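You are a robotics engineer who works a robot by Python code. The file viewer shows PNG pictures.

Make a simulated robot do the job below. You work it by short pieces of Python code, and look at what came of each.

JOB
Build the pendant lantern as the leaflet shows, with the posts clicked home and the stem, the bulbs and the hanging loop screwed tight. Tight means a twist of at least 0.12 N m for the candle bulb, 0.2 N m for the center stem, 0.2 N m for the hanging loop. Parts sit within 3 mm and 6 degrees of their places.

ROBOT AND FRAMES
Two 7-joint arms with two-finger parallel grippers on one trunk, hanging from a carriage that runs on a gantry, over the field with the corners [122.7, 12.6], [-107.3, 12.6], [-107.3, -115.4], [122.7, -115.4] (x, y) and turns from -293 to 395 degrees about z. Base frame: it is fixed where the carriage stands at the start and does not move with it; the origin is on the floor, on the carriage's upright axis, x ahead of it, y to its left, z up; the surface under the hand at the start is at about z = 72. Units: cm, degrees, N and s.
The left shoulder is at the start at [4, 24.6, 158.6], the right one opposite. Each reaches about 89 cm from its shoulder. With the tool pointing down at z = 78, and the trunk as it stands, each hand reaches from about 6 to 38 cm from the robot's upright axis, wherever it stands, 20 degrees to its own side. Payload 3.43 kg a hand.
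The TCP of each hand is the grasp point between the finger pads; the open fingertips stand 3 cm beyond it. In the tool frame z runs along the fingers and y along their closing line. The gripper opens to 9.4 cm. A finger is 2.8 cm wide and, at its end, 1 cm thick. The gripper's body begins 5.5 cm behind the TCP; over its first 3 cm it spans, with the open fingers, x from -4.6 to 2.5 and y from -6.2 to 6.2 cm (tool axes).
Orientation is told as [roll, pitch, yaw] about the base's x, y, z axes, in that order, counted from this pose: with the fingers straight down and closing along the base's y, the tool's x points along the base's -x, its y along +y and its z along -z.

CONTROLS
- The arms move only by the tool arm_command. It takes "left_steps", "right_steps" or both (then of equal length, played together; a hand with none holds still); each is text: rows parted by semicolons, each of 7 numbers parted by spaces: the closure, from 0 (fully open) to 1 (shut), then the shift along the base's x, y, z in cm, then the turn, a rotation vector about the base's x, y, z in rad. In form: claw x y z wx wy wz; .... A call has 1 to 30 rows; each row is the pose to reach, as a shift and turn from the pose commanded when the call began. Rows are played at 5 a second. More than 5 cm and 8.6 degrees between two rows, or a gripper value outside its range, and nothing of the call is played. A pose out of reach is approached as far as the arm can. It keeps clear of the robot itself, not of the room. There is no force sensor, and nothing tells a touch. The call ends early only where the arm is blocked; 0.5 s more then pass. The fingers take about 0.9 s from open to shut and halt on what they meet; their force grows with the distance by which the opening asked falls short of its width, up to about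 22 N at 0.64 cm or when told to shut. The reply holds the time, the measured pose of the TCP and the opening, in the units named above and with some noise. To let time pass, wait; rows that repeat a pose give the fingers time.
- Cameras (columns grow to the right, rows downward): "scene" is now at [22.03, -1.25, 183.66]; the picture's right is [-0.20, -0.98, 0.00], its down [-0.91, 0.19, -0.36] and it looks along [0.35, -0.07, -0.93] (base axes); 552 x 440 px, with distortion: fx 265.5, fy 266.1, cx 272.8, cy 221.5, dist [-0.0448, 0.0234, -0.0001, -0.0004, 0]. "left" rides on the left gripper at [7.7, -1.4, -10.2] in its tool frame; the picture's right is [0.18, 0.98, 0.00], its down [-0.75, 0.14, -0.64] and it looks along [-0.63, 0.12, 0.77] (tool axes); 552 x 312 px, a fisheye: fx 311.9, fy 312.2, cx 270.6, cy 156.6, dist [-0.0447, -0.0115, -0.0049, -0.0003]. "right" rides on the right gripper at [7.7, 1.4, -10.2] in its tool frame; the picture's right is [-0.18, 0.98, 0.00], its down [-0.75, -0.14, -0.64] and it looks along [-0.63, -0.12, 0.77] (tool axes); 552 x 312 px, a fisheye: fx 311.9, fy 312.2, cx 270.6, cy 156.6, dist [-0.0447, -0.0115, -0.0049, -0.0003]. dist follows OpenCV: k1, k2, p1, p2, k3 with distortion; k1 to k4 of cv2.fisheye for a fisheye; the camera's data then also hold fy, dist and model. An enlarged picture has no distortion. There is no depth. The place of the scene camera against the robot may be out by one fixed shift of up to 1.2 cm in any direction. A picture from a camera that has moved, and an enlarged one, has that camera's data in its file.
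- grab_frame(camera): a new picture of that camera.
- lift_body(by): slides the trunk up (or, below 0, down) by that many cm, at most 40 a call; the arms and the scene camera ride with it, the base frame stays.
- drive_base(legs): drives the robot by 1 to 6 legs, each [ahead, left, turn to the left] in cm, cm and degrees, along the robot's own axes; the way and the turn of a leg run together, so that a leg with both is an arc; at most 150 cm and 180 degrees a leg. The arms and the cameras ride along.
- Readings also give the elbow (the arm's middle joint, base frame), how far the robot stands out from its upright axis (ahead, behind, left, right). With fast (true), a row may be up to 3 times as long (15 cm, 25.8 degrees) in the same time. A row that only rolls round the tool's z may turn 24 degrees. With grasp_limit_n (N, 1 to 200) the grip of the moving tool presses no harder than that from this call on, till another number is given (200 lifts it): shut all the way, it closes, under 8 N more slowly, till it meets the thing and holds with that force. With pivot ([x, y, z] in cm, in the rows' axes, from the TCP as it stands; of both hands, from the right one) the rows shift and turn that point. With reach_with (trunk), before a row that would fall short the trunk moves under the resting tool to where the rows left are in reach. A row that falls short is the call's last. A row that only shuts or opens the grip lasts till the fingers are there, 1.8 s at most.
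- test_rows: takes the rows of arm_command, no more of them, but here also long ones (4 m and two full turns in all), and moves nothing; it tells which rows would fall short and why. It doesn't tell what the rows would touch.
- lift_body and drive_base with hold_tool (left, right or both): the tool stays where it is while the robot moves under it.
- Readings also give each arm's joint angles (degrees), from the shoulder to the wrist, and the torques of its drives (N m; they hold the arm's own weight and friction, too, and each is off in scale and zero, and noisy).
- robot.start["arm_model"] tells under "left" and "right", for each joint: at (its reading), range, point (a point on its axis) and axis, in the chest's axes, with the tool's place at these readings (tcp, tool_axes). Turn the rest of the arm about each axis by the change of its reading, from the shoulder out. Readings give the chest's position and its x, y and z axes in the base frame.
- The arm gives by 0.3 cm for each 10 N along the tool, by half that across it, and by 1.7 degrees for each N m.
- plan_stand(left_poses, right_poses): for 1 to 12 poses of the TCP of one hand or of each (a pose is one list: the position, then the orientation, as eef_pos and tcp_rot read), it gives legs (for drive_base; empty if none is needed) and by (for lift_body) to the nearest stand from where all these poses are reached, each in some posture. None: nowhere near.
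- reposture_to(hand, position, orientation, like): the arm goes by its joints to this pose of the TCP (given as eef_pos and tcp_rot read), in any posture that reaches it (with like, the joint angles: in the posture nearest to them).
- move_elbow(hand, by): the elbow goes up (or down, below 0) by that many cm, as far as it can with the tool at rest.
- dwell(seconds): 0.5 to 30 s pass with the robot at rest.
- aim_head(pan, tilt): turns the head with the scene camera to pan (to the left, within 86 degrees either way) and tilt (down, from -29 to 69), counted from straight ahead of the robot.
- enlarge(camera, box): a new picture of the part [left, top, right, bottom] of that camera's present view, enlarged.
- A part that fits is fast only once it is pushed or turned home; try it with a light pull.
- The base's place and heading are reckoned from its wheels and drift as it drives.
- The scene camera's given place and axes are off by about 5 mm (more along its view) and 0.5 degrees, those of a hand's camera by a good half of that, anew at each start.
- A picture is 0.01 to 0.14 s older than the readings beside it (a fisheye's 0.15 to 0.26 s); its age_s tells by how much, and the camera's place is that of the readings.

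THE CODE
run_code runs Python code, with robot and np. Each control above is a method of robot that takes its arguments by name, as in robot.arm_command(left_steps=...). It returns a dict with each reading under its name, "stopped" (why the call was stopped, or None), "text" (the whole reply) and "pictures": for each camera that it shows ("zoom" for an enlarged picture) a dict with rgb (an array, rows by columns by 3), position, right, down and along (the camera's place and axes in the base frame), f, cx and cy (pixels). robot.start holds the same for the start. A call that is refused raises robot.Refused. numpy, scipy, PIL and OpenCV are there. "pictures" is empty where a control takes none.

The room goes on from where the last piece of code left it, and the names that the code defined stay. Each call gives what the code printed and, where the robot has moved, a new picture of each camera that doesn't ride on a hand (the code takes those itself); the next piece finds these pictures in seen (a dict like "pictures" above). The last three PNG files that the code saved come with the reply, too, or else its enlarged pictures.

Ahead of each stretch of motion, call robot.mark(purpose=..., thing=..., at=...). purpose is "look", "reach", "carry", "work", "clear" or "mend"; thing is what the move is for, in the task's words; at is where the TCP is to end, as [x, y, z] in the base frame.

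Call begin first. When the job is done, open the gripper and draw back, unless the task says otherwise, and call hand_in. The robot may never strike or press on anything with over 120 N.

Request:
begin()

```text
The code runs in /workdir/runs/start0.
time: 0.0
left_eef_pos: [48.72, 35.35, 109.33]
left_tcp_rot: [0.0, 0.0, 0.0]
left_finger_gap: 9.41
left_joint angles: [11.1, 3.5, 10.7, 86.9, 8.8, -98.6, -19.8]
left_joint torques: [18.31, 2.0, -0.3, 7.03, -0.07, 0.04, 0.06]
left_elbow: [13.49, 27.18, 125.84]
right_eef_pos: [52.5, -2.34, 106.23]
right_tcp_rot: [0.0, 0.1, 0.1]
right_finger_gap: 9.41
right_joint angles: [23.5, -10.1, -22.1, 62.8, -2.1, -88.3, 26.3]
right_joint torques: [10.99, -4.46, 0.73, 9.57, 0.04, -0.14, -0.04]
right_elbow: [19.82, -17.31, 129.48]
trunk travel left (down, up): [-73.9, 4.2]
robot x, y, heading: [0.23, -0.33, -0.1]
stands out: [57.8, 9.4, 41.6, 31.3]
chest position: [-0.06, 0.11, 158.5]
chest axes: [[1.0, 0.0, 0.0], [0.0, 1.0, 0.0], [0.0, 0.0, 1.0]]
head pan, tilt: [-11.8, 68.8]
at 0 s; pictures: scene
```

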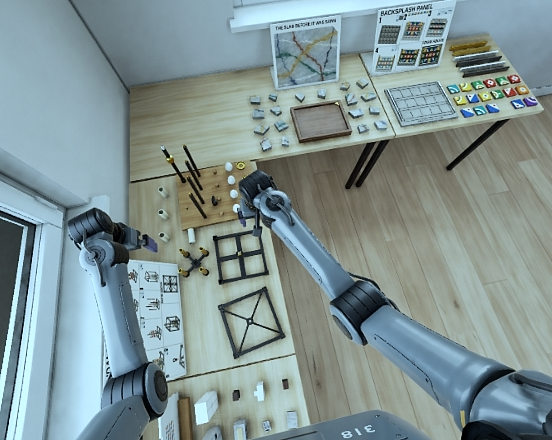

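```python
print(robot.start.keys())
print({k:v for k,v in robot.start.items() if k not in('pictures',)})
p=robot.start['pictures']['scene']
print({k:v for k,v in p.items() if k!='rgb'})
r=robot.enlarge(camera='scene',box=[100,250,200,390])
r2=robot.enlarge(camera='scene',box=[145,135,265,255])
r3=robot.enlarge(camera='scene',box=[170,220,300,365])
print(r['text'])
```

```text
dict_keys(['stopped', 'text', 'time', 'left_eef_pos', 'left_tcp_rot', 'left_finger_gap', 'left_joint angles', 'left_joint torques', 'left_elbow', 'right_eef_pos', 'right_tcp_rot', 'right_finger_gap', 'right_joint angles', 'right_joint torques', 'right_elbow', 'trunk travel left (down, up)', 'robot x, y, heading', 'stands out', 'chest position', 'chest axes', 'head pan, tilt', 'pictures', 'arm_model'])
{'stopped': None, 'text': 'time: 0.0\nleft_eef_pos: [48.72, 35.35, 109.33]\nleft_tcp_rot: [0.0, 0.0, 0.0]\nleft_finger_gap: 9.41\nleft_joint angles: [11.1, 3.5, 10.7, 86.9, 8.8, -98.6, -19.8]\nleft_joint torques: [18.31, 2.0, -0.3, 7.03, -0.07, 0.04, 0.06]\nleft_elbow: [13.49, 27.18, 125.84]\nright_eef_pos: [52.5, -2.34, 106.23]\nright_tcp_rot: [0.0, 0.1, 0.1]\nright_finger_gap: 9.41\nright_joint angles: [23.5, -10.1, -22.1, 62.8, -2.1, -88.3, 26.3]\nright_joint torques: [10.99, -4.46, 0.73, 9.57, 0.04, -0.14, -0.04]\nright_elbow: [19.82, -17.31, 129.48]\ntrunk travel left (down, up): [-73.9, 4.2]\nrobot x, y, heading: [0.23, -0.33, -0.1]\nstands out: [57.8, 9.4, 41.6, 31.3]\nchest position: [-0.06, 0.11, 158.5]\nchest axes: [[1.0, 0.0, 0.0], [0.0, 1.0, 0.0], [0.0, 0.0, 1.0]]\nhead pan, tilt: [-11.8, 68.8]', 'time': 0.0, 'left_eef_pos': [48.72, 35.35, 109.33], 'left_tcp_rot': [0.0, 0.0, 0.0], 'left_finger_gap': 9.41, 'left_joint angles': [11.1, 3.5, 10.7, 86.9, 8.8, -98.6, -19.8], 'left_joint torques':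 [18.31, 2.0, -0.3, 7.03, -0.07, 0.04, 0.06], 'left_elbow': [13.49, 27.18, 125.84], 'right_eef_pos': [52.5, -2.34, 106.23], 'right_tcp_rot': [0.0, 0.1, 0.1], 'right_finger_gap': 9.41, 'right_joint angles': [23.5, -10.1, -22.1, 62.8, -2.1, -88.3, 26.3], 'right_joint torques': [10.99, -4.46, 0.73, 9.57, 0.04, -0.14, -0.04], 'right_elbow': [19.82, -17.31, 129.48], 'trunk travel left (down, up)': [-73.9, 4.2], 'robot x, y, heading': [0.23, -0.33, -0.1], 'stands out': [57.8, 9.4, 41.6, 31.3], 'chest position': [-0.06, 0.11, 158.5], 'chest axes': [[1.0, 0.0, 0.0], [0.0, 1.0, 0.0], [0.0, 0.0, 1.0]], 'head pan, tilt': [-11.8, 68.8], 'arm_model': {'left': {'at': [11.15, 3.49, 10.69, 86.91, 8.78, -98.62, -19.84], 'range': [[-66.0, 170.0], [-23.0, 147.0], [-147.0, 147.0], [2.0, 144.0], [-84.0, 84.0], [-115.0, 115.0], [-172.0, 172.0]], 'point': [[4.0, 17.32, 0.0], [4.0, 24.62, 0.0], [5.96, 25.24, -9.95], [13.55, 27.26, -32.55], [41.47, 32.74, -31.45], [48.74, 35.37, -30.28], [48.74, 35.37, -35.78]], 'axis': [[0.0, -1.0, 0.0], [0.9811, 0.0, 0.1934], [-0.193, -0.0609, 0.9793], [0.1935, -0.9808, -0.0229], [-0.1409, -0.0509, 0.9887], [0.3394, -0.9407, 0.0], [0.0, 0.0, 1.0]], 'slides': [False, False, False, False, False, False, False], 'tcp': [48.74, 35.37, -49.28], 'tool_axes': [[-1.0, 0.0, 0.0], [0.0, 1.0, 0.0], [0.0, 0.0, -1.0]]}, 'right': {'at': [23.54, -10.13, -22.12, 62.78, -2.09, -88.29, 26.31], 'range': [[-66.0, 170.0], [-23.0, 147.0], [-147.0, 147.0], [2.0, 144.0], [-84.0, 84.0], [-115.0, 115.0], [-172.0, 172.0]], 'point': [[4.0, -17.32, 0.0], [4.0, -24.62, 0.0], [8.0, -22.83, -9.17], [19.89, -17.5, -29.23], [45.61, -5.93, -33.19], [52.61, -2.47, -33.43], [52.61, -2.47, -38.93]], 'axis': [[0.0, -1.0, 0.0], [-0.9168, 0.0, -0.3994], [0.3932, 0.1759, -0.9025], [0.4104, -0.9119, 0.001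], [-0.0267, -0.0132, -0.9996], [0.4433, -0.8964, 0.0], [0.0, 0.0001, -1.0]], 'slides': [False, False, False, False, False, False, False], 'tcp': [52.61, -2.47, -52.43], 'tool_axes': [[-1.0, 0.0, 0.0], [0.0, 1.0, 0.0001], [0.0, 0.0001, -1.0]]}}}
{'position': array([ 22.03,  -1.25, 183.66]), 'right': array([-0.2039, -0.979 ,  0.    ]), 'down': array([-0.9125,  0.1901, -0.3624]), 'along': array([ 0.3547, -0.0739, -0.932 ]), 'f': 265.5, 'cx': 272.8, 'cy': 221.5, 'fy': 266.1, 'dist': array([-0.0448,  0.0234, -0.0001, -0.0004,  0.    ]), 'model': 'radial', 'age_s': 0.105}
3.09 times; it has an f, cx and cy of its own
at 0 s; pictures: 002_zoom.png, 003_zoom.png, 004_zoom.png
```

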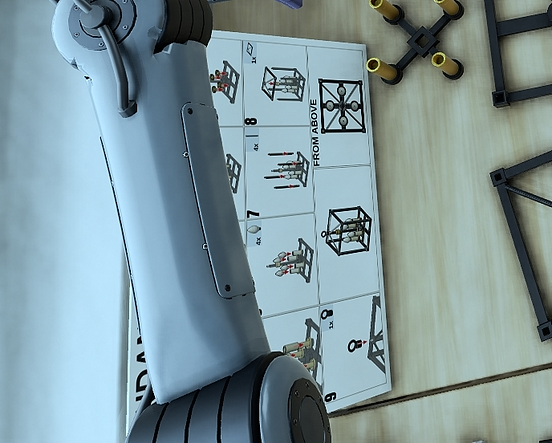

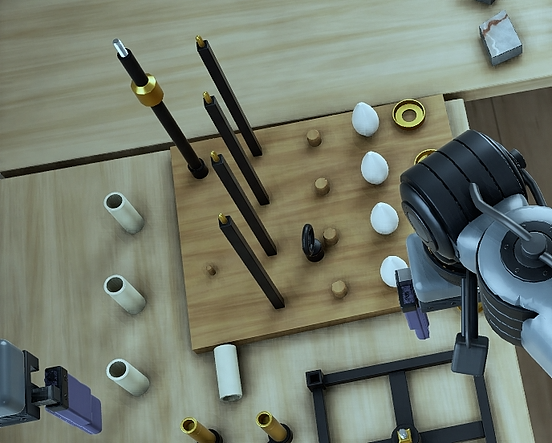

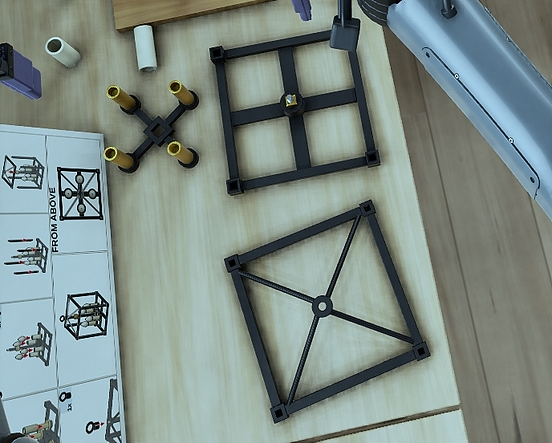

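```python
from PIL import Image
import cv2
def save(img,name,scale=1):
    im=Image.fromarray(img)
    if scale!=1: im=im.resize((int(im.width*scale),int(im.height*scale)),Image.LANCZOS)
    im.save(name)
L=robot.grab_frame(camera='left');R=robot.grab_frame(camera='right')
print(L['text']); print({k:v for k,v in L['pictures']['left'].items() if k!='rgb'})
save(L['pictures']['left']['rgb'],'l.png',2);save(R['pictures']['right']['rgb'],'r.png',2)
save(robot.start['pictures']['scene']['rgb'],'s.png',2)
import os;print(os.listdir('.'))
```

```text
taken
{'position': array([ 41.05,  33.85, 119.48]), 'right': array([-0.1836,  0.983 ,  0.0019]), 'down': array([0.7548, 0.1398, 0.6409]), 'along': array([ 0.6297,  0.1191, -0.7676]), 'f': 311.9, 'cx': 270.6, 'cy': 156.6, 'fy': 312.2, 'dist': array([-0.0447, -0.0115, -0.0049, -0.0003]), 'model': 'fisheye', 'age_s': 0.163}
['now.json', '.link', 'r.png', '.new', '.mark', 's.png', '.shown', 'l.png', 'printed.txt', 'pics']
at 0 s; pictures: l.png, r.png, s.png
```

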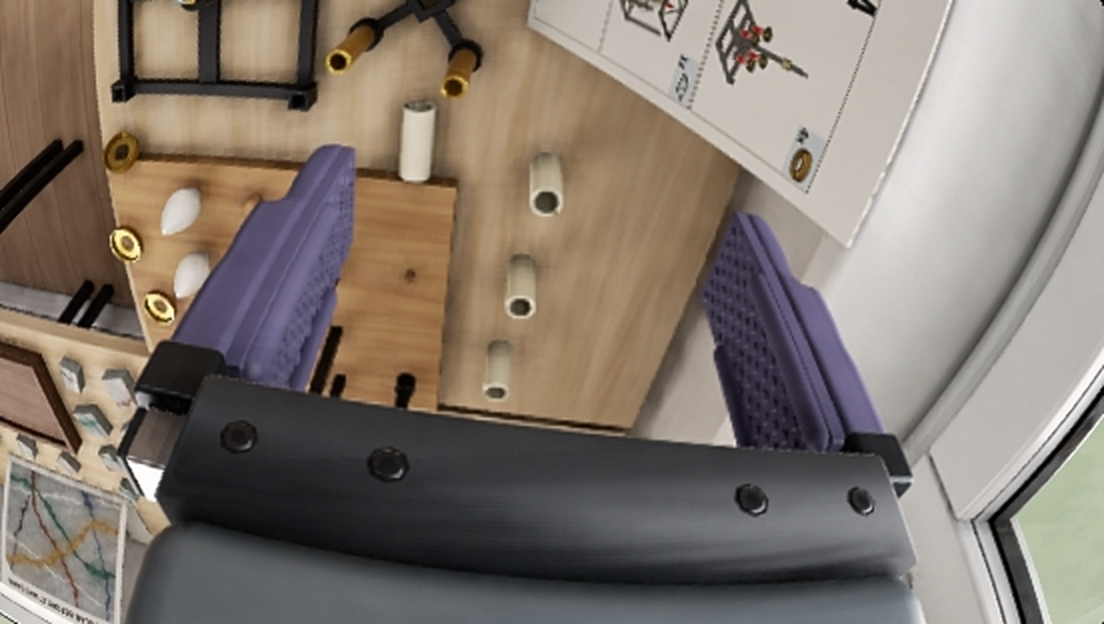

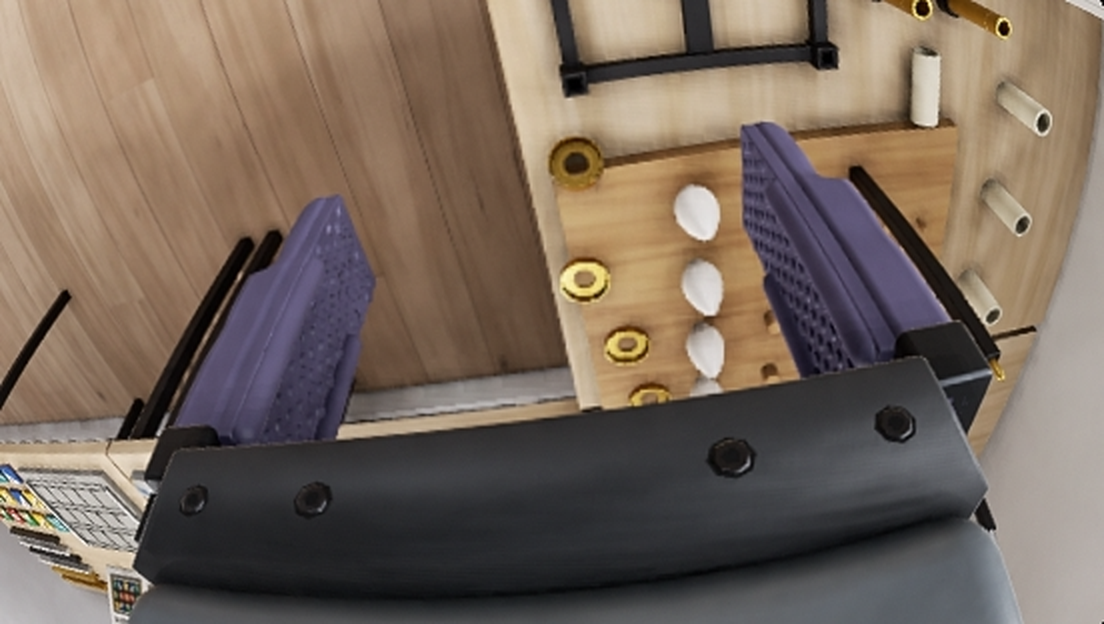

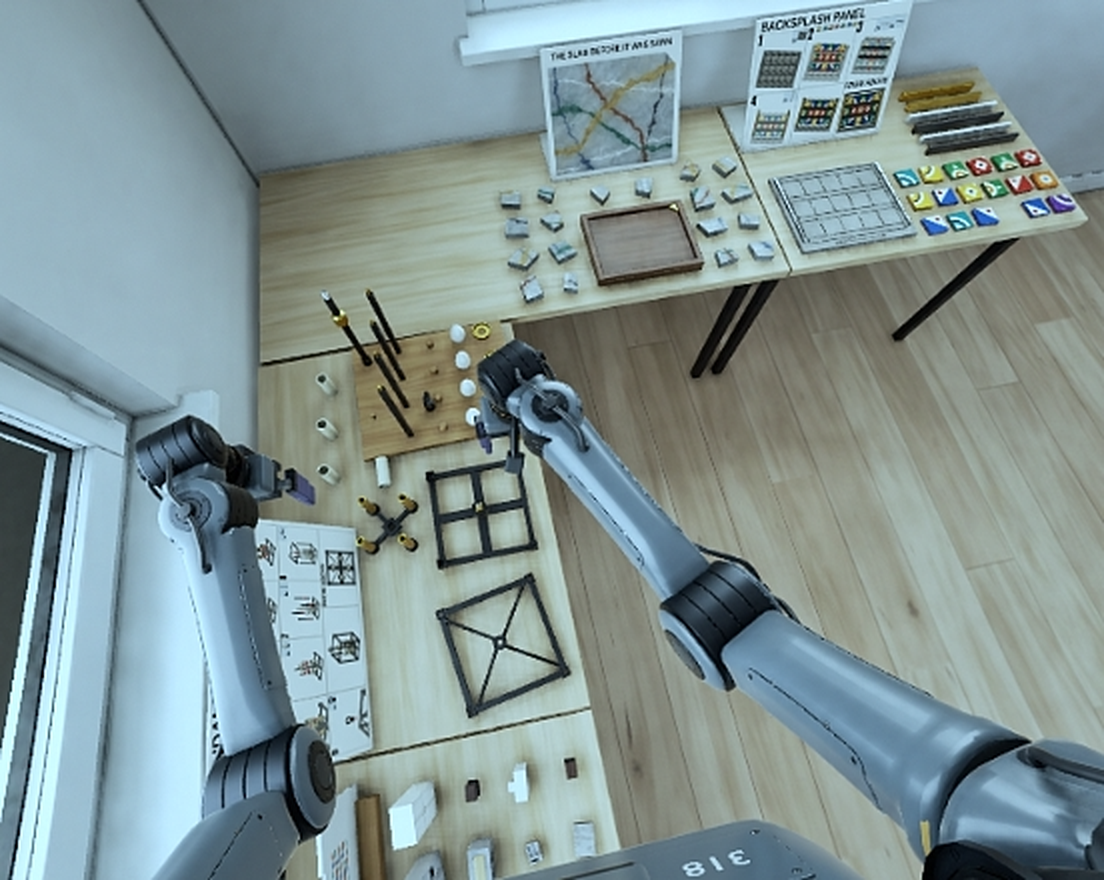

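```python
from scipy.spatial.transform import Rotation as Rot
def ray(p,u,v):
    fy=p.get('fy',p['f']); x=(u-p['cx'])/p['f']; y=(v-p['cy'])/fy
    m=p.get('model',None); d=p.get('dist',None)
    if m=='fisheye':
        rd=np.hypot(x,y); th=rd
        for _ in range(30):
            t2=th*th; th=rd/(1+d[0]*t2+d[1]*t2**2+d[2]*t2**3+d[3]*t2**4)
        s=np.sin(th)/max(rd,1e-12); c=np.array([x*s,y*s,np.cos(th)])
    elif d is not None and np.any(np.array(d)!=0):
        q=cv2.undistortPoints(np.array([[[x,y]]],float),np.eye(3),np.array(d,float))[0,0]; c=np.array([q[0],q[1],1])
    else: c=np.array([x,y,1.])
    w=c[0]*np.array(p['right'])+c[1]*np.array(p['down'])+c[2]*np.array(p['along'])
    return w/np.linalg.norm(w)
def bp(p,u,v,z):
    w=ray(p,u,v); o=np.array(p['position']); return o+w*(z-o[2])/w[2]
def proj(p,P):
    P=np.atleast_2d(np.array(P,float))-np.array(p['position'])
    c=np.stack([P@p['right'],P@p['down'],P@p['along']],1)
    m=p.get('model',None); d=p.get('dist',None); fy=p.get('fy',p['f'])
    if m=='fisheye':
        r=np.hypot(c[:,0],c[:,1]); th=np.arctan2(r,c[:,2]); t2=th*th
        rd=th*(1+d[0]*t2+d[1]*t2**2+d[2]*t2**3+d[3]*t2**4); x=c[:,0]/np.maximum(r,1e-12)*rd; y=c[:,1]/np.maximum(r,1e-12)*rd
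    else:
        x=c[:,0]/c[:,2]; y=c[:,1]/c[:,2]
        if d is not None and np.any(np.array(d)!=0):
            r2=x*x+y*y; k=1+d[0]*r2+d[1]*r2**2+d[4]*r2**3
            x,y=x*k+2*d[2]*x*y+d[3]*(r2+2*x*x), y*k+d[2]*(r2+2*y*y)+2*d[3]*x*y
    o=np.stack([x*p['f']+p['cx'],y*fy+p['cy']],1)
    return o[0] if len(o)==1 else o
def tri(obs):
    A=np.zeros((3,3));b=np.zeros(3)
    for p,u,v in obs:
        w=ray(p,u,v);M=np.eye(3)-np.outer(w,w);A+=M;b+=M@np.array(p['position'])
    X=np.linalg.solve(A,b)
    res=[np.linalg.norm(np.cross(X-np.array(p['position']),ray(p,u,v))) for p,u,v in obs]
    return X,np.round(res,2)
np.set_printoptions(precision=2,suppress=True,linewidth=160)
S0=robot.start['pictures']['scene']; L0=L['pictures']['left']; R0=R['pictures']['right']
for n,(u,v) in dict(basec=(481,509),topc=(500,641),cluster=(388,524),tab1=(512,323),tab2=(590,708),tabw=(259,365),leaf1=(359,529),leaf2=(372,752),stem=(365,362),far=(258,172),tab3=(790,276),slv1=(333,480),slv3=(330,388),board1=(352,351),board2=(368,459),board3=(501,322)).items():
    print(n,bp(S0,u/2,v/2,72))
Z2=r2['pictures']['zoom'];Z3=r3['pictures']['zoom'];Z1=r['pictures']['zoom']
print({k:v for k,v in Z2.items() if k!='rgb'})
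print('frame corner',tri([(Z3,216,51),(R0,826/2,55/2),(L0,302/2,100/2)]))
print('frame corner2',tri([(R0,574/2,83/2),(L0,119/2,92/2)]))
print('sleeve top',tri([(Z2,115,368),(R0,1042/2,122/2),(L0,546/2,202/2)]))
print('leaf top corner',tri([(S0,200/2,514/2),(L0,849/2,246/2)]))
print('leaf bottom corner',tri([(Z1,366,44),(L0,528/2,24/2)]))
```

```text
basec [52.46  6.63 72.  ]
topc [25.24  7.3  72.  ]
cluster [53.24 26.68 72.  ]
tab1 [97.4  -8.45 72.  ]
tab2 [ 9.84 -7.37 72.  ]
tabw [98.47 53.71 72.  ]
leaf1 [53.4 32.9 72. ]
leaf2 [10.74 34.14 72.  ]
stem [93.88 28.27 72.  ]
far [163.05  53.82  72.  ]
tab3 [ 97.14 -81.97  72.  ]
slv1 [65.53 37.69 72.  ]
slv3 [88.58 37.02 72.  ]
board1 [97.62 31.16 72.  ]
board2 [68.88 29.62 72.  ]
board3 [98.25 -5.83 72.  ]
{'position': array([ 22.03,  -1.25, 183.66]), 'right': array([-0.2 , -0.98,  0.  ]), 'down': array([-0.91,  0.19, -0.36]), 'along': array([ 0.35, -0.07, -0.93]), 'f': 970.4, 'cx': 526.5, 'cy': 319.3, 'age_s': 0.105}
frame corner (array([60.39, 17.34, 73.88]), array([1.86, 1.35, 0.58]))
frame corner2 (array([59.58, -1.18, 74.1 ]), array([0.14, 0.14]))
sleeve top (array([64.04, 38.07, 79.02]), array([1.64, 1.11, 0.6 ]))
leaf top corner (array([57.09, 56.73, 89.05]), array([0.33, 0.33]))
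leaf bottom corner (array([53.85, 34.9 , 68.2 ]), array([0.94, 0.94]))
at 0 s; pictures: none, as the robot has not moved
```

```python
def height(p,b,t,z):
    B=bp(p,*b,z); w=ray(p,*t); o=np.array(p['position'])
    s=np.dot(B[:2]-o[:2],w[:2])/np.dot(w[:2],w[:2]); T=o+s*w
    return B,T
for n,b,t in [('stem',(199,170),(116,40)),('post1',(279,305),(221,215)),('post4',(258,152),(197,36)),('sleeve',(139,386),(115,368))]:
    print(n,height(Z2,b,t,73.5 if n!='sleeve' else 72))
print(robot.plan_stand(left_poses=[[25,7,76,0,0,90],[53,27,76,0,0,90],[52,7,105,0,0,90]],right_poses=[[90,27,90,0,0,90],[52,7,76,0,0,90],[90,0,76,0,0,90]]))
a=robot.enlarge(camera='scene',box=[125,255,195,325]);b=robot.enlarge(camera='scene',box=[125,315,195,385])
for i,q in enumerate((a,b)):
    save(np.rot90(q['pictures']['zoom']['rgb'],-1).copy(),f'lf{i}.png',2)
```

```text
stem (array([92.92, 27.32, 73.5 ]), array([ 92.85,  27.49, 100.34]))
post1 (array([71.98, 19.32, 73.5 ]), array([71.94, 19.4 , 97.44]))
post4 (array([94.05, 19.55, 73.5 ]), array([93.94, 19.9 , 97.59]))
sleeve (array([65.6 , 37.27, 72.  ]), array([65.53, 37.35, 79.11]))
{'stopped': None, 'text': 'legs: [[30.0, 7.5, 0.0], [0.0, 0.0, 30.0]]\nby: -40.0', 'legs': [[30.0, 7.5, 0.0], [0.0, 0.0, 30.0]], 'by': -40.0, 'pictures': {}}
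at 0 s; pictures: scene, lf0.png, lf1.png
```

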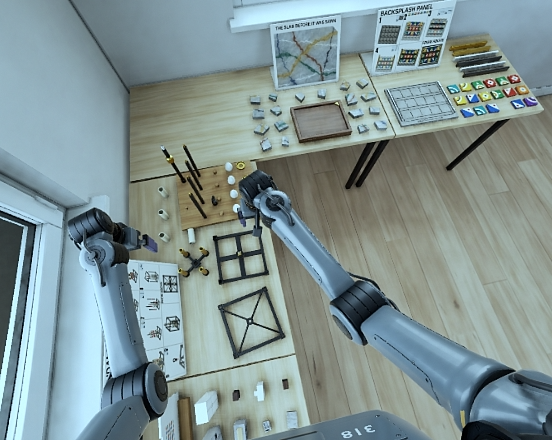

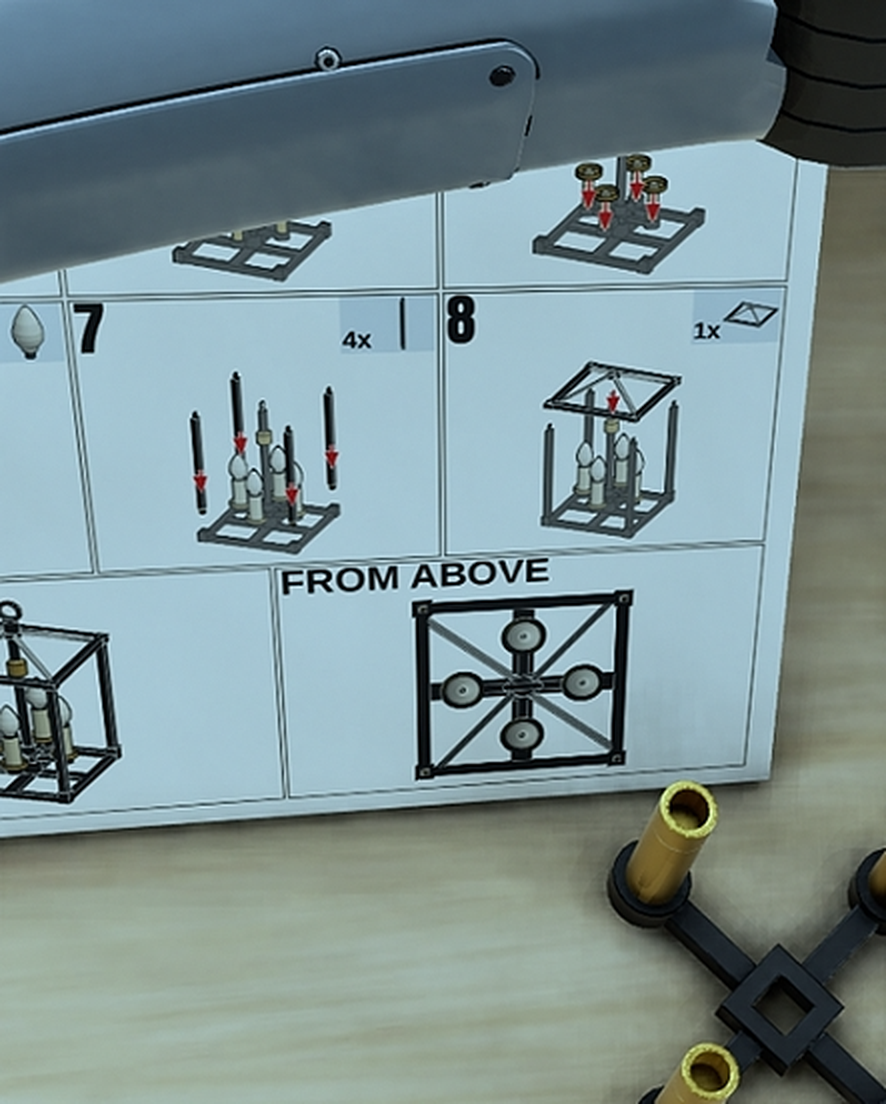

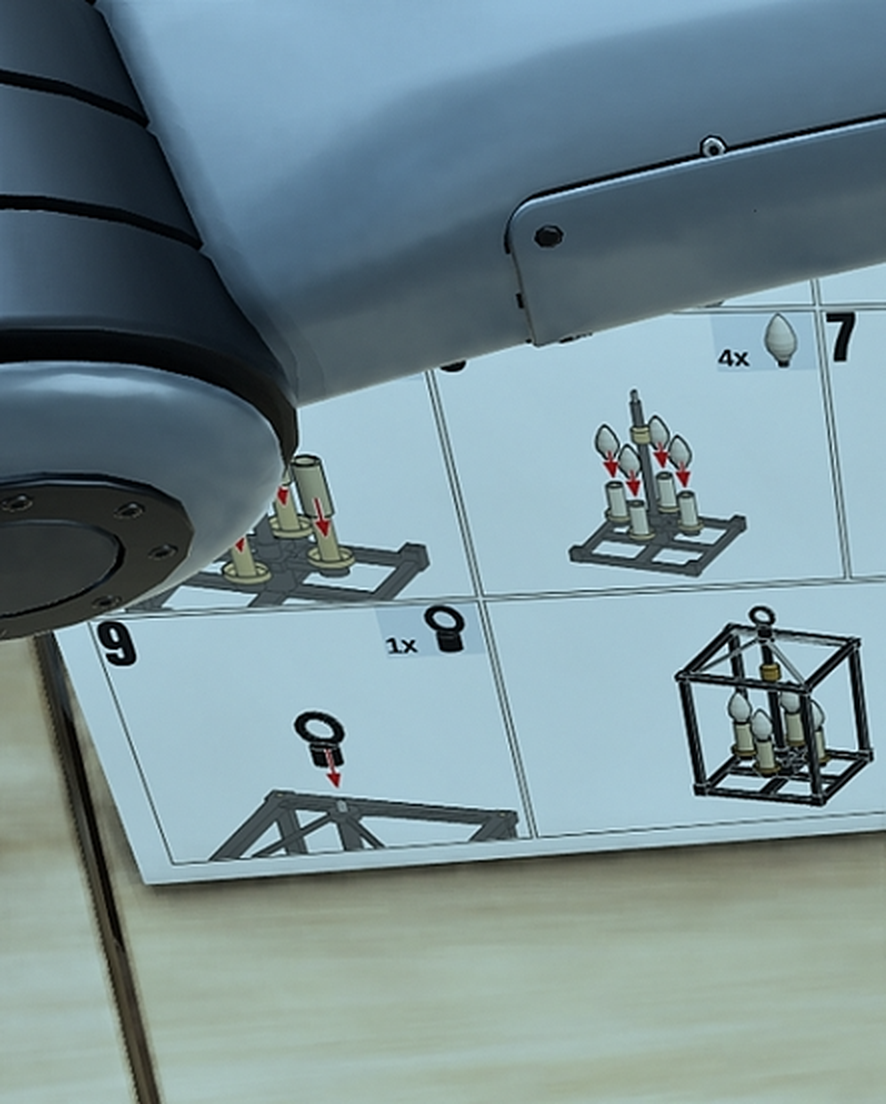

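```python
def zoom(cam,cx_,cy_,w,name=None,scale=2):
    W,H=(552,440) if cam=='scene' else (552,312)
    h=w*H/W
    l=int(round(min(max(cx_-w/2,0),W-w)));t=int(round(min(max(cy_-h/2,0),H-h)))
    z=robot.enlarge(camera=cam,box=[l,t,int(l+w),int(t+round(h))])['pictures']['zoom']
    if name: save(z['rgb'],name,scale)
    return z
A0=dict(base=zoom('scene',241,256,92,'a.png'),top=zoom('scene',251,322,92,'b.png'),board=zoom('scene',203,182,92,'c.png'),clu=zoom('scene',190,245,92))
```

```text
at 0 s; pictures: a.png, b.png, c.png
```

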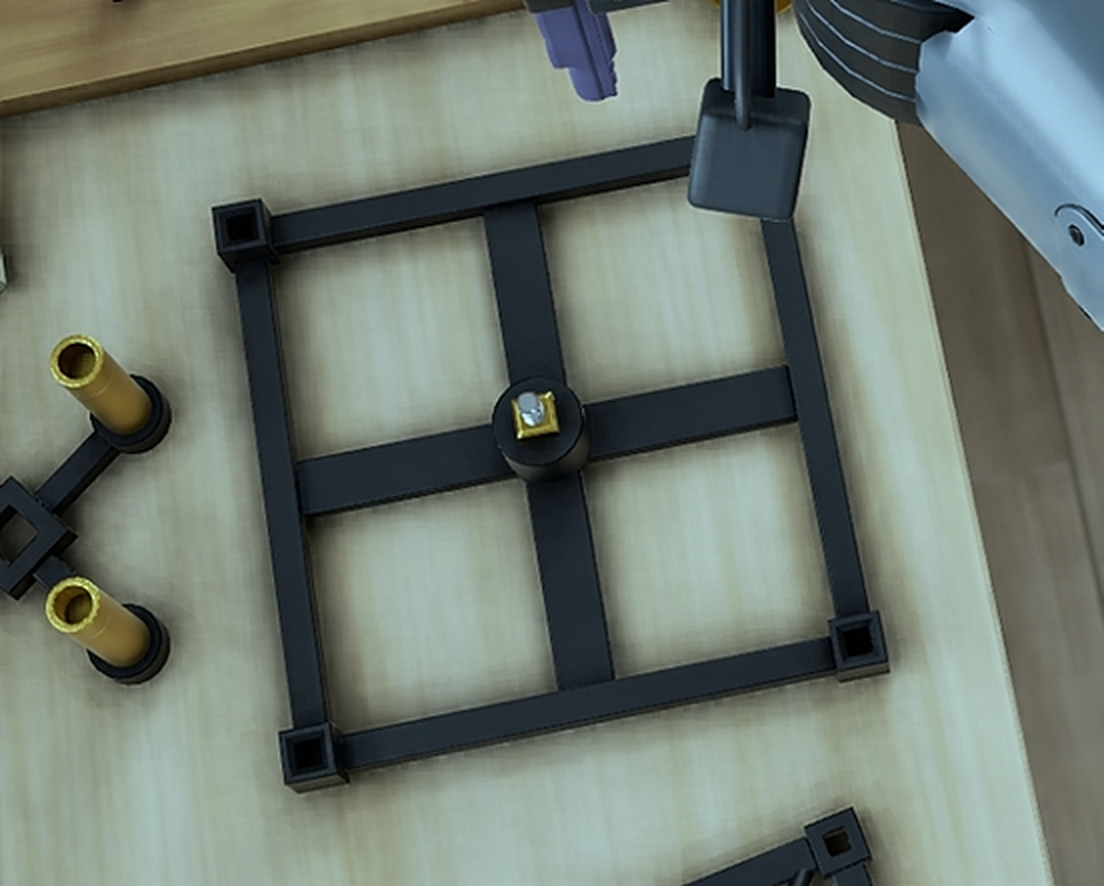

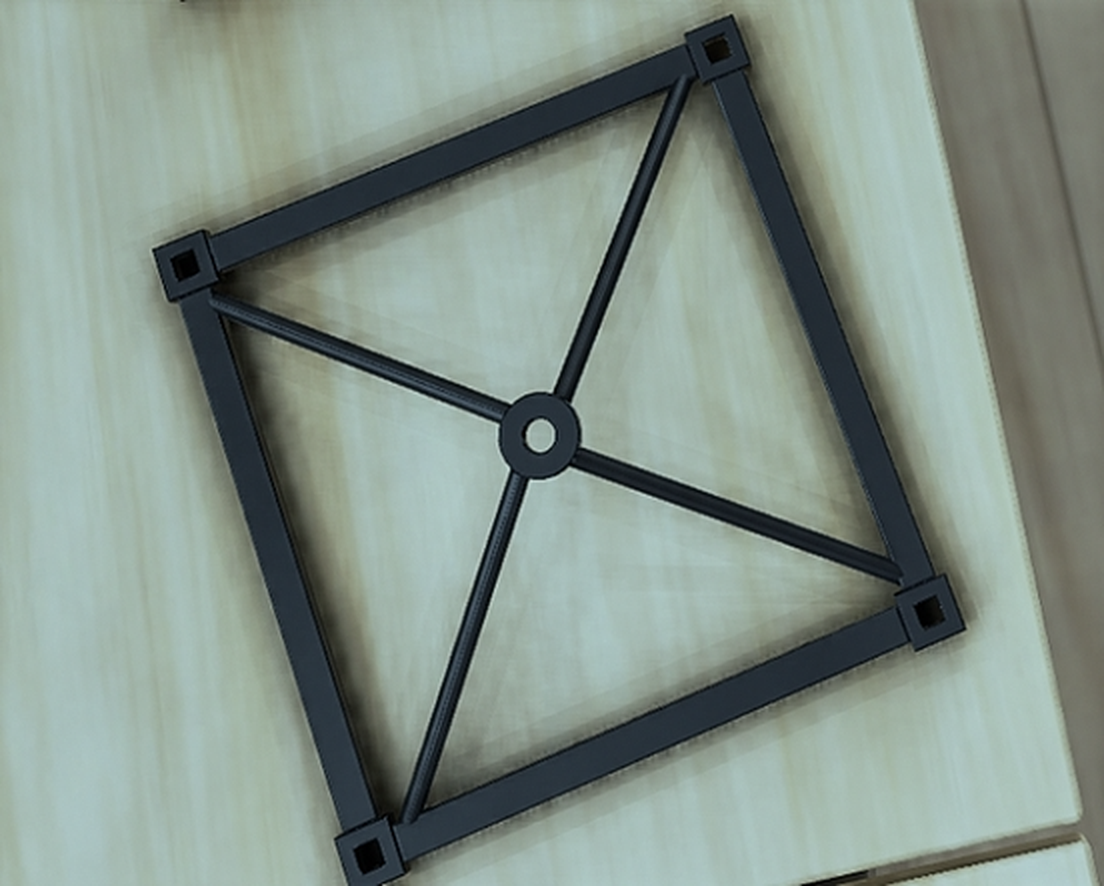

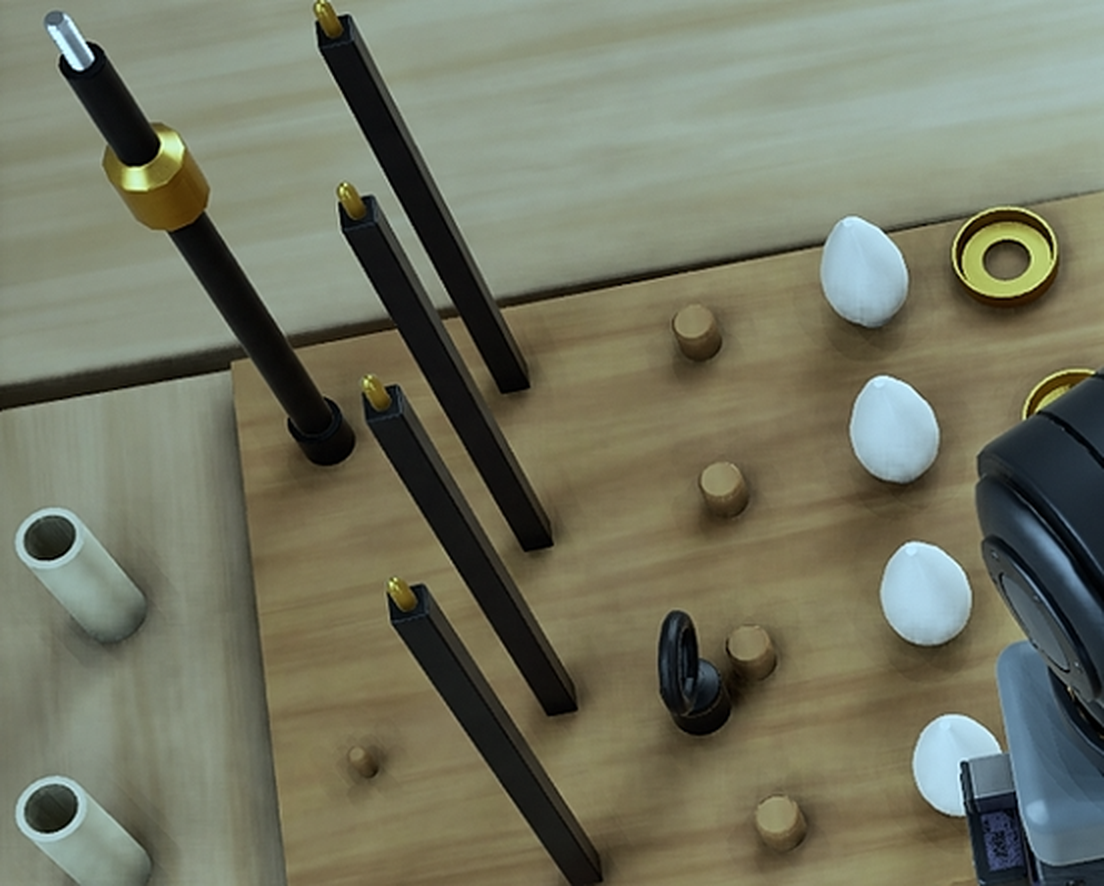

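```python
tx,ty=56,-32
th=np.pi/2
a_l=np.linalg.solve(np.array([[np.sin(th),-(1-np.cos(th))],[1-np.cos(th),np.sin(th)]])/th,[tx,ty]);print(a_l)
robot.mark(purpose='reach',thing='lantern parts and leaflet',at=[58.3,20.5,106.2])
r=robot.drive_base(legs=[[float(a_l[0]),float(a_l[1]),90]]);print(r['text'])
```

```text
[ 18.85 -69.12]
time: 4.3
left_eef_pos: [20.48, 16.89, 109.35]
left_tcp_rot: [-0.1, -0.1, 89.7]
left_finger_gap: 9.41
left_joint angles: [11.1, 3.5, 10.7, 86.9, 8.8, -98.6, -19.8]
left_joint torques: [19.07, 2.49, -0.7, 6.91, -0.04, 0.0, 0.09]
left_elbow: [28.28, -18.45, 125.99]
right_eef_pos: [58.21, 20.49, 106.22]
right_tcp_rot: [0.0, 0.0, 89.6]
right_finger_gap: 9.41
right_joint angles: [23.5, -10.1, -22.1, 62.8, -2.1, -88.3, 26.3]
right_joint torques: [10.76, -4.48, 0.88, 9.66, 0.05, -0.02, -0.08]
right_elbow: [73.19, -12.19, 129.15]
trunk travel left (down, up): [-73.9, 4.2]
robot x, y, heading: [55.44, -31.89, 89.5]
stands out: [57.8, 9.4, 41.6, 31.3]
chest position: [55.43, -32.12, 158.68]
chest axes: [[0.0061, 1.0, 0.0001], [-1.0, 0.0061, 0.0], [0.0, -0.0001, 1.0]]
head pan, tilt: [-11.8, 68.8]
cut short: leg 1
at 4 s; pictures: scene
```

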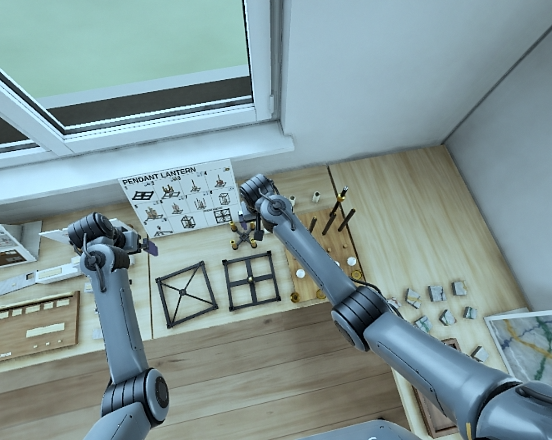

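```python
S1=seen['scene']
A1=dict(l1=zoom('scene',160,195,84,'a.png'),l2=zoom('scene',203,190,84,'b.png'),l3=zoom('scene',180,200,140,'c.png'))
```

```text
at 4 s; pictures: a.png, b.png, c.png
```

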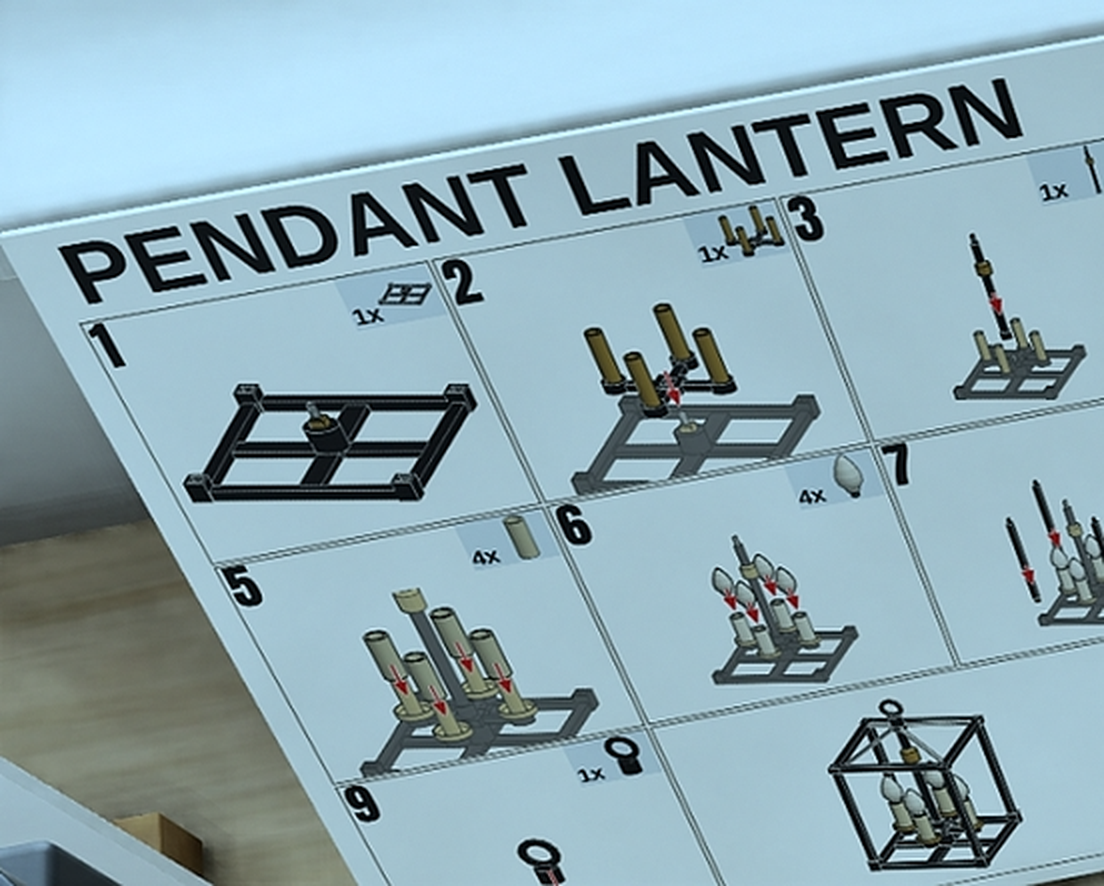

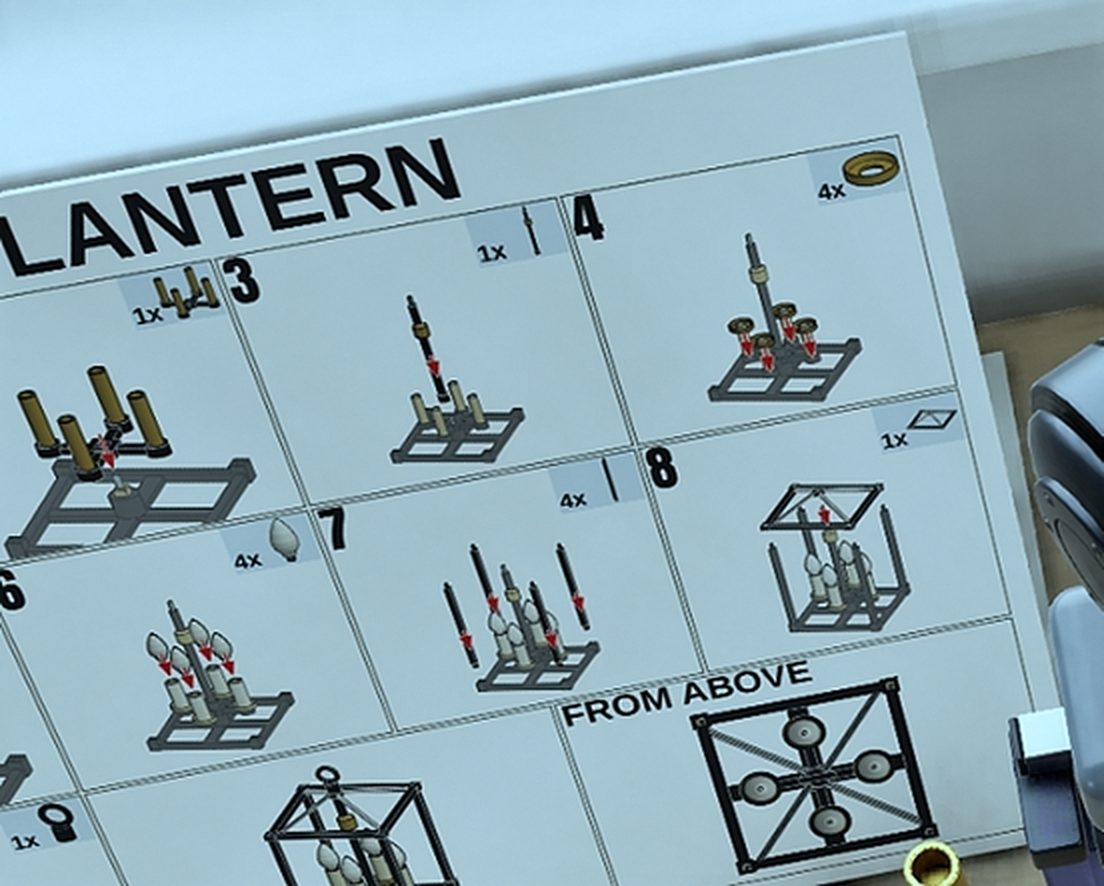

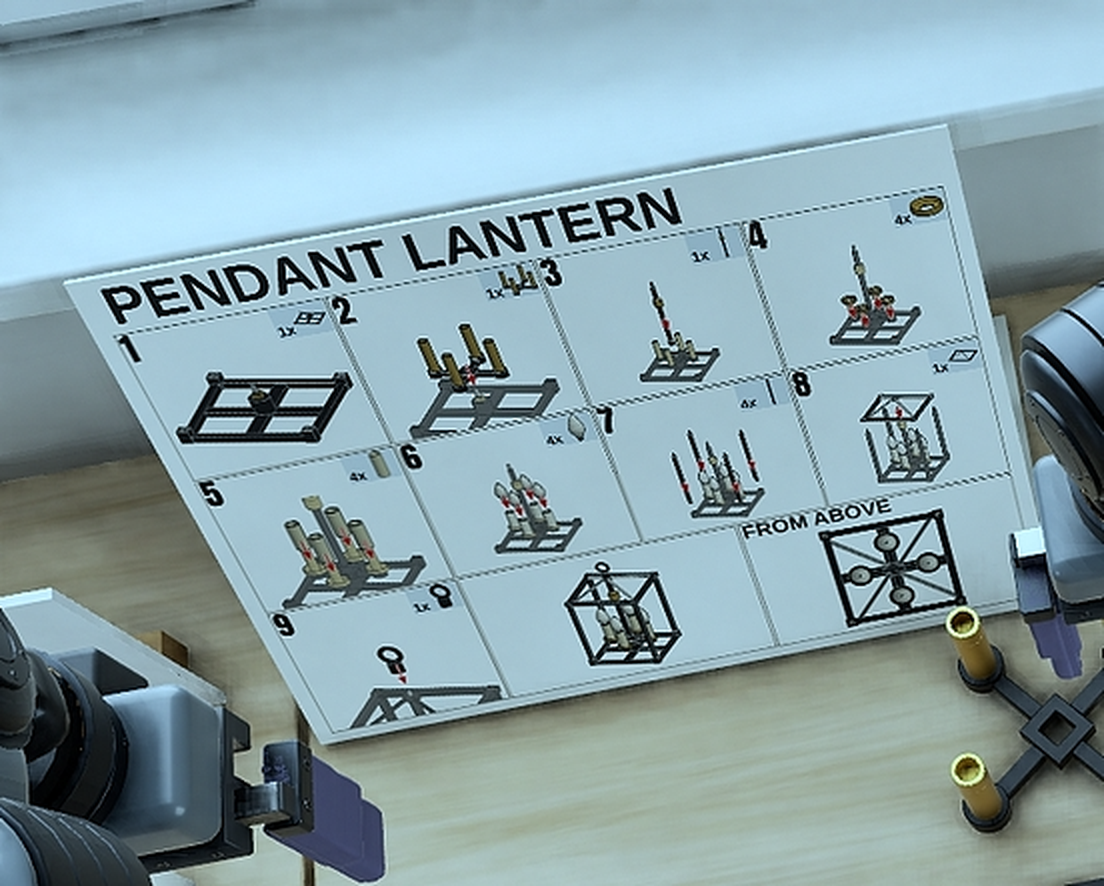

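```python
A1.update(base=zoom('scene',250,280,84,'a.png'),cups=zoom('scene',325,272,92,'b.png'),board=zoom('scene',320,222,92,'c.png'),top=zoom('scene',186,294,84),clu=zoom('scene',246,236,84))
L1=robot.grab_frame(camera='left')['pictures']['left'];R1=robot.grab_frame(camera='right')['pictures']['right']
```

```text
at 4 s; pictures: a.png, b.png, c.png
```

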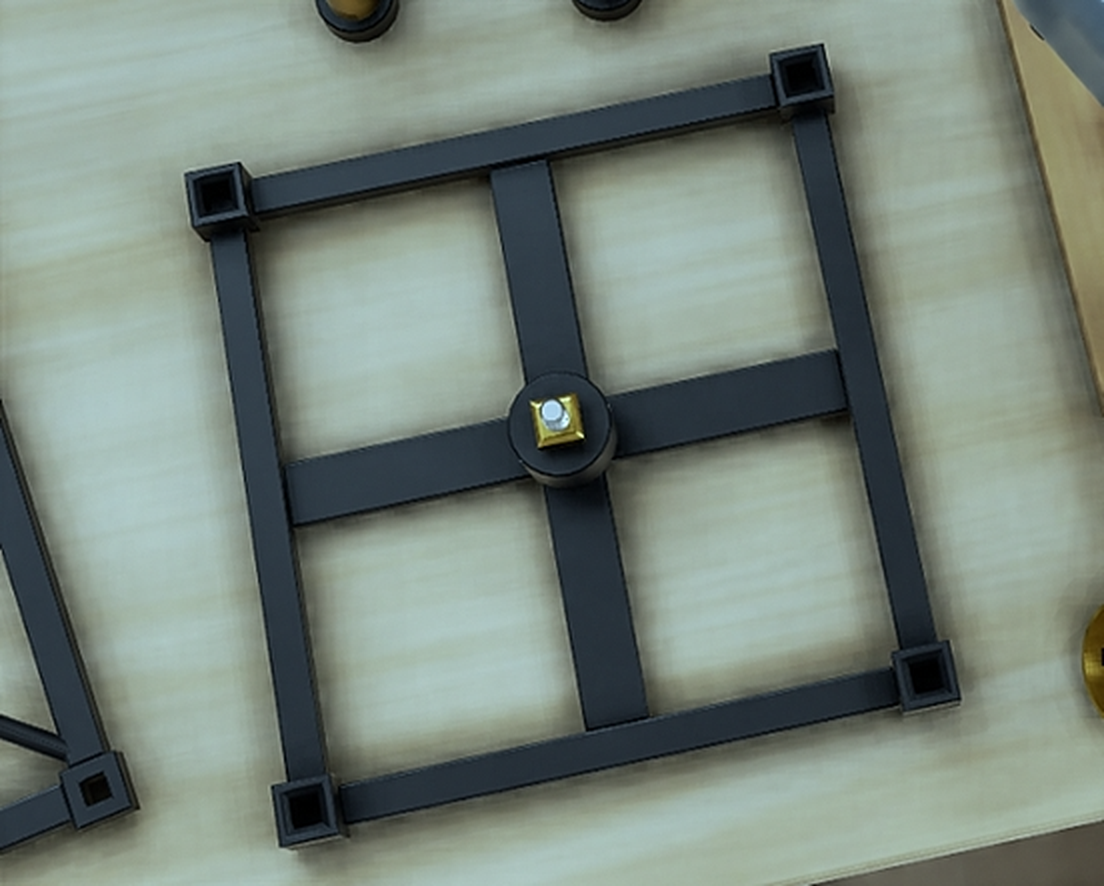

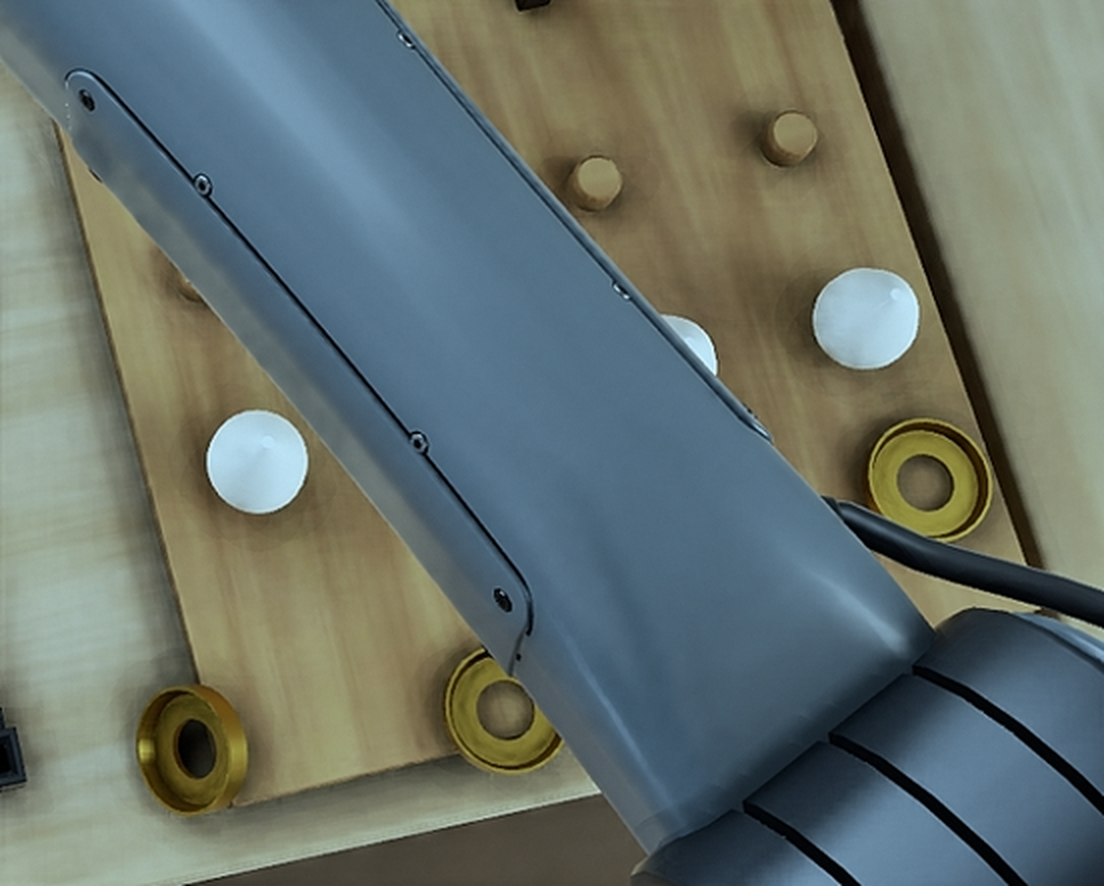

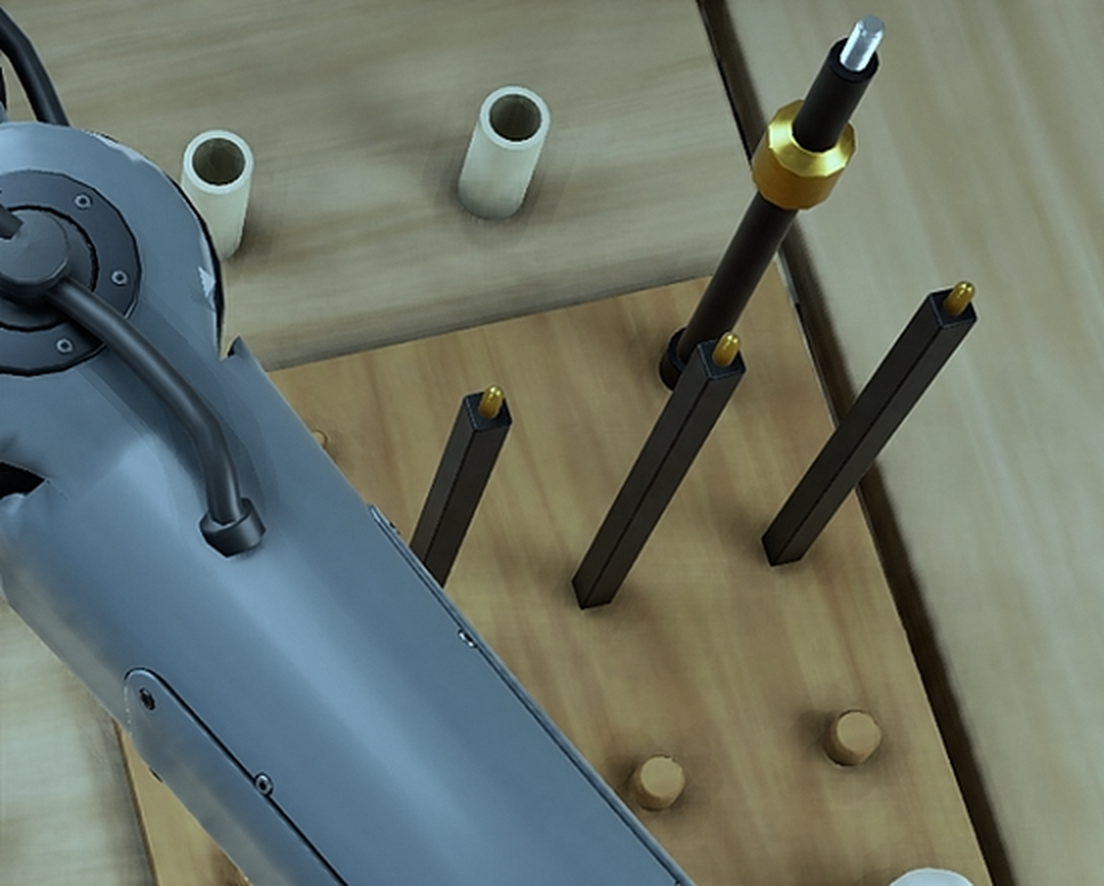

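```python
save(L1['rgb'],'l.png',2);save(R1['rgb'],'r.png',2);save(A1['top']['rgb'],'c.png',2)
```

```text
at 4 s; pictures: l.png, r.png, c.png
```

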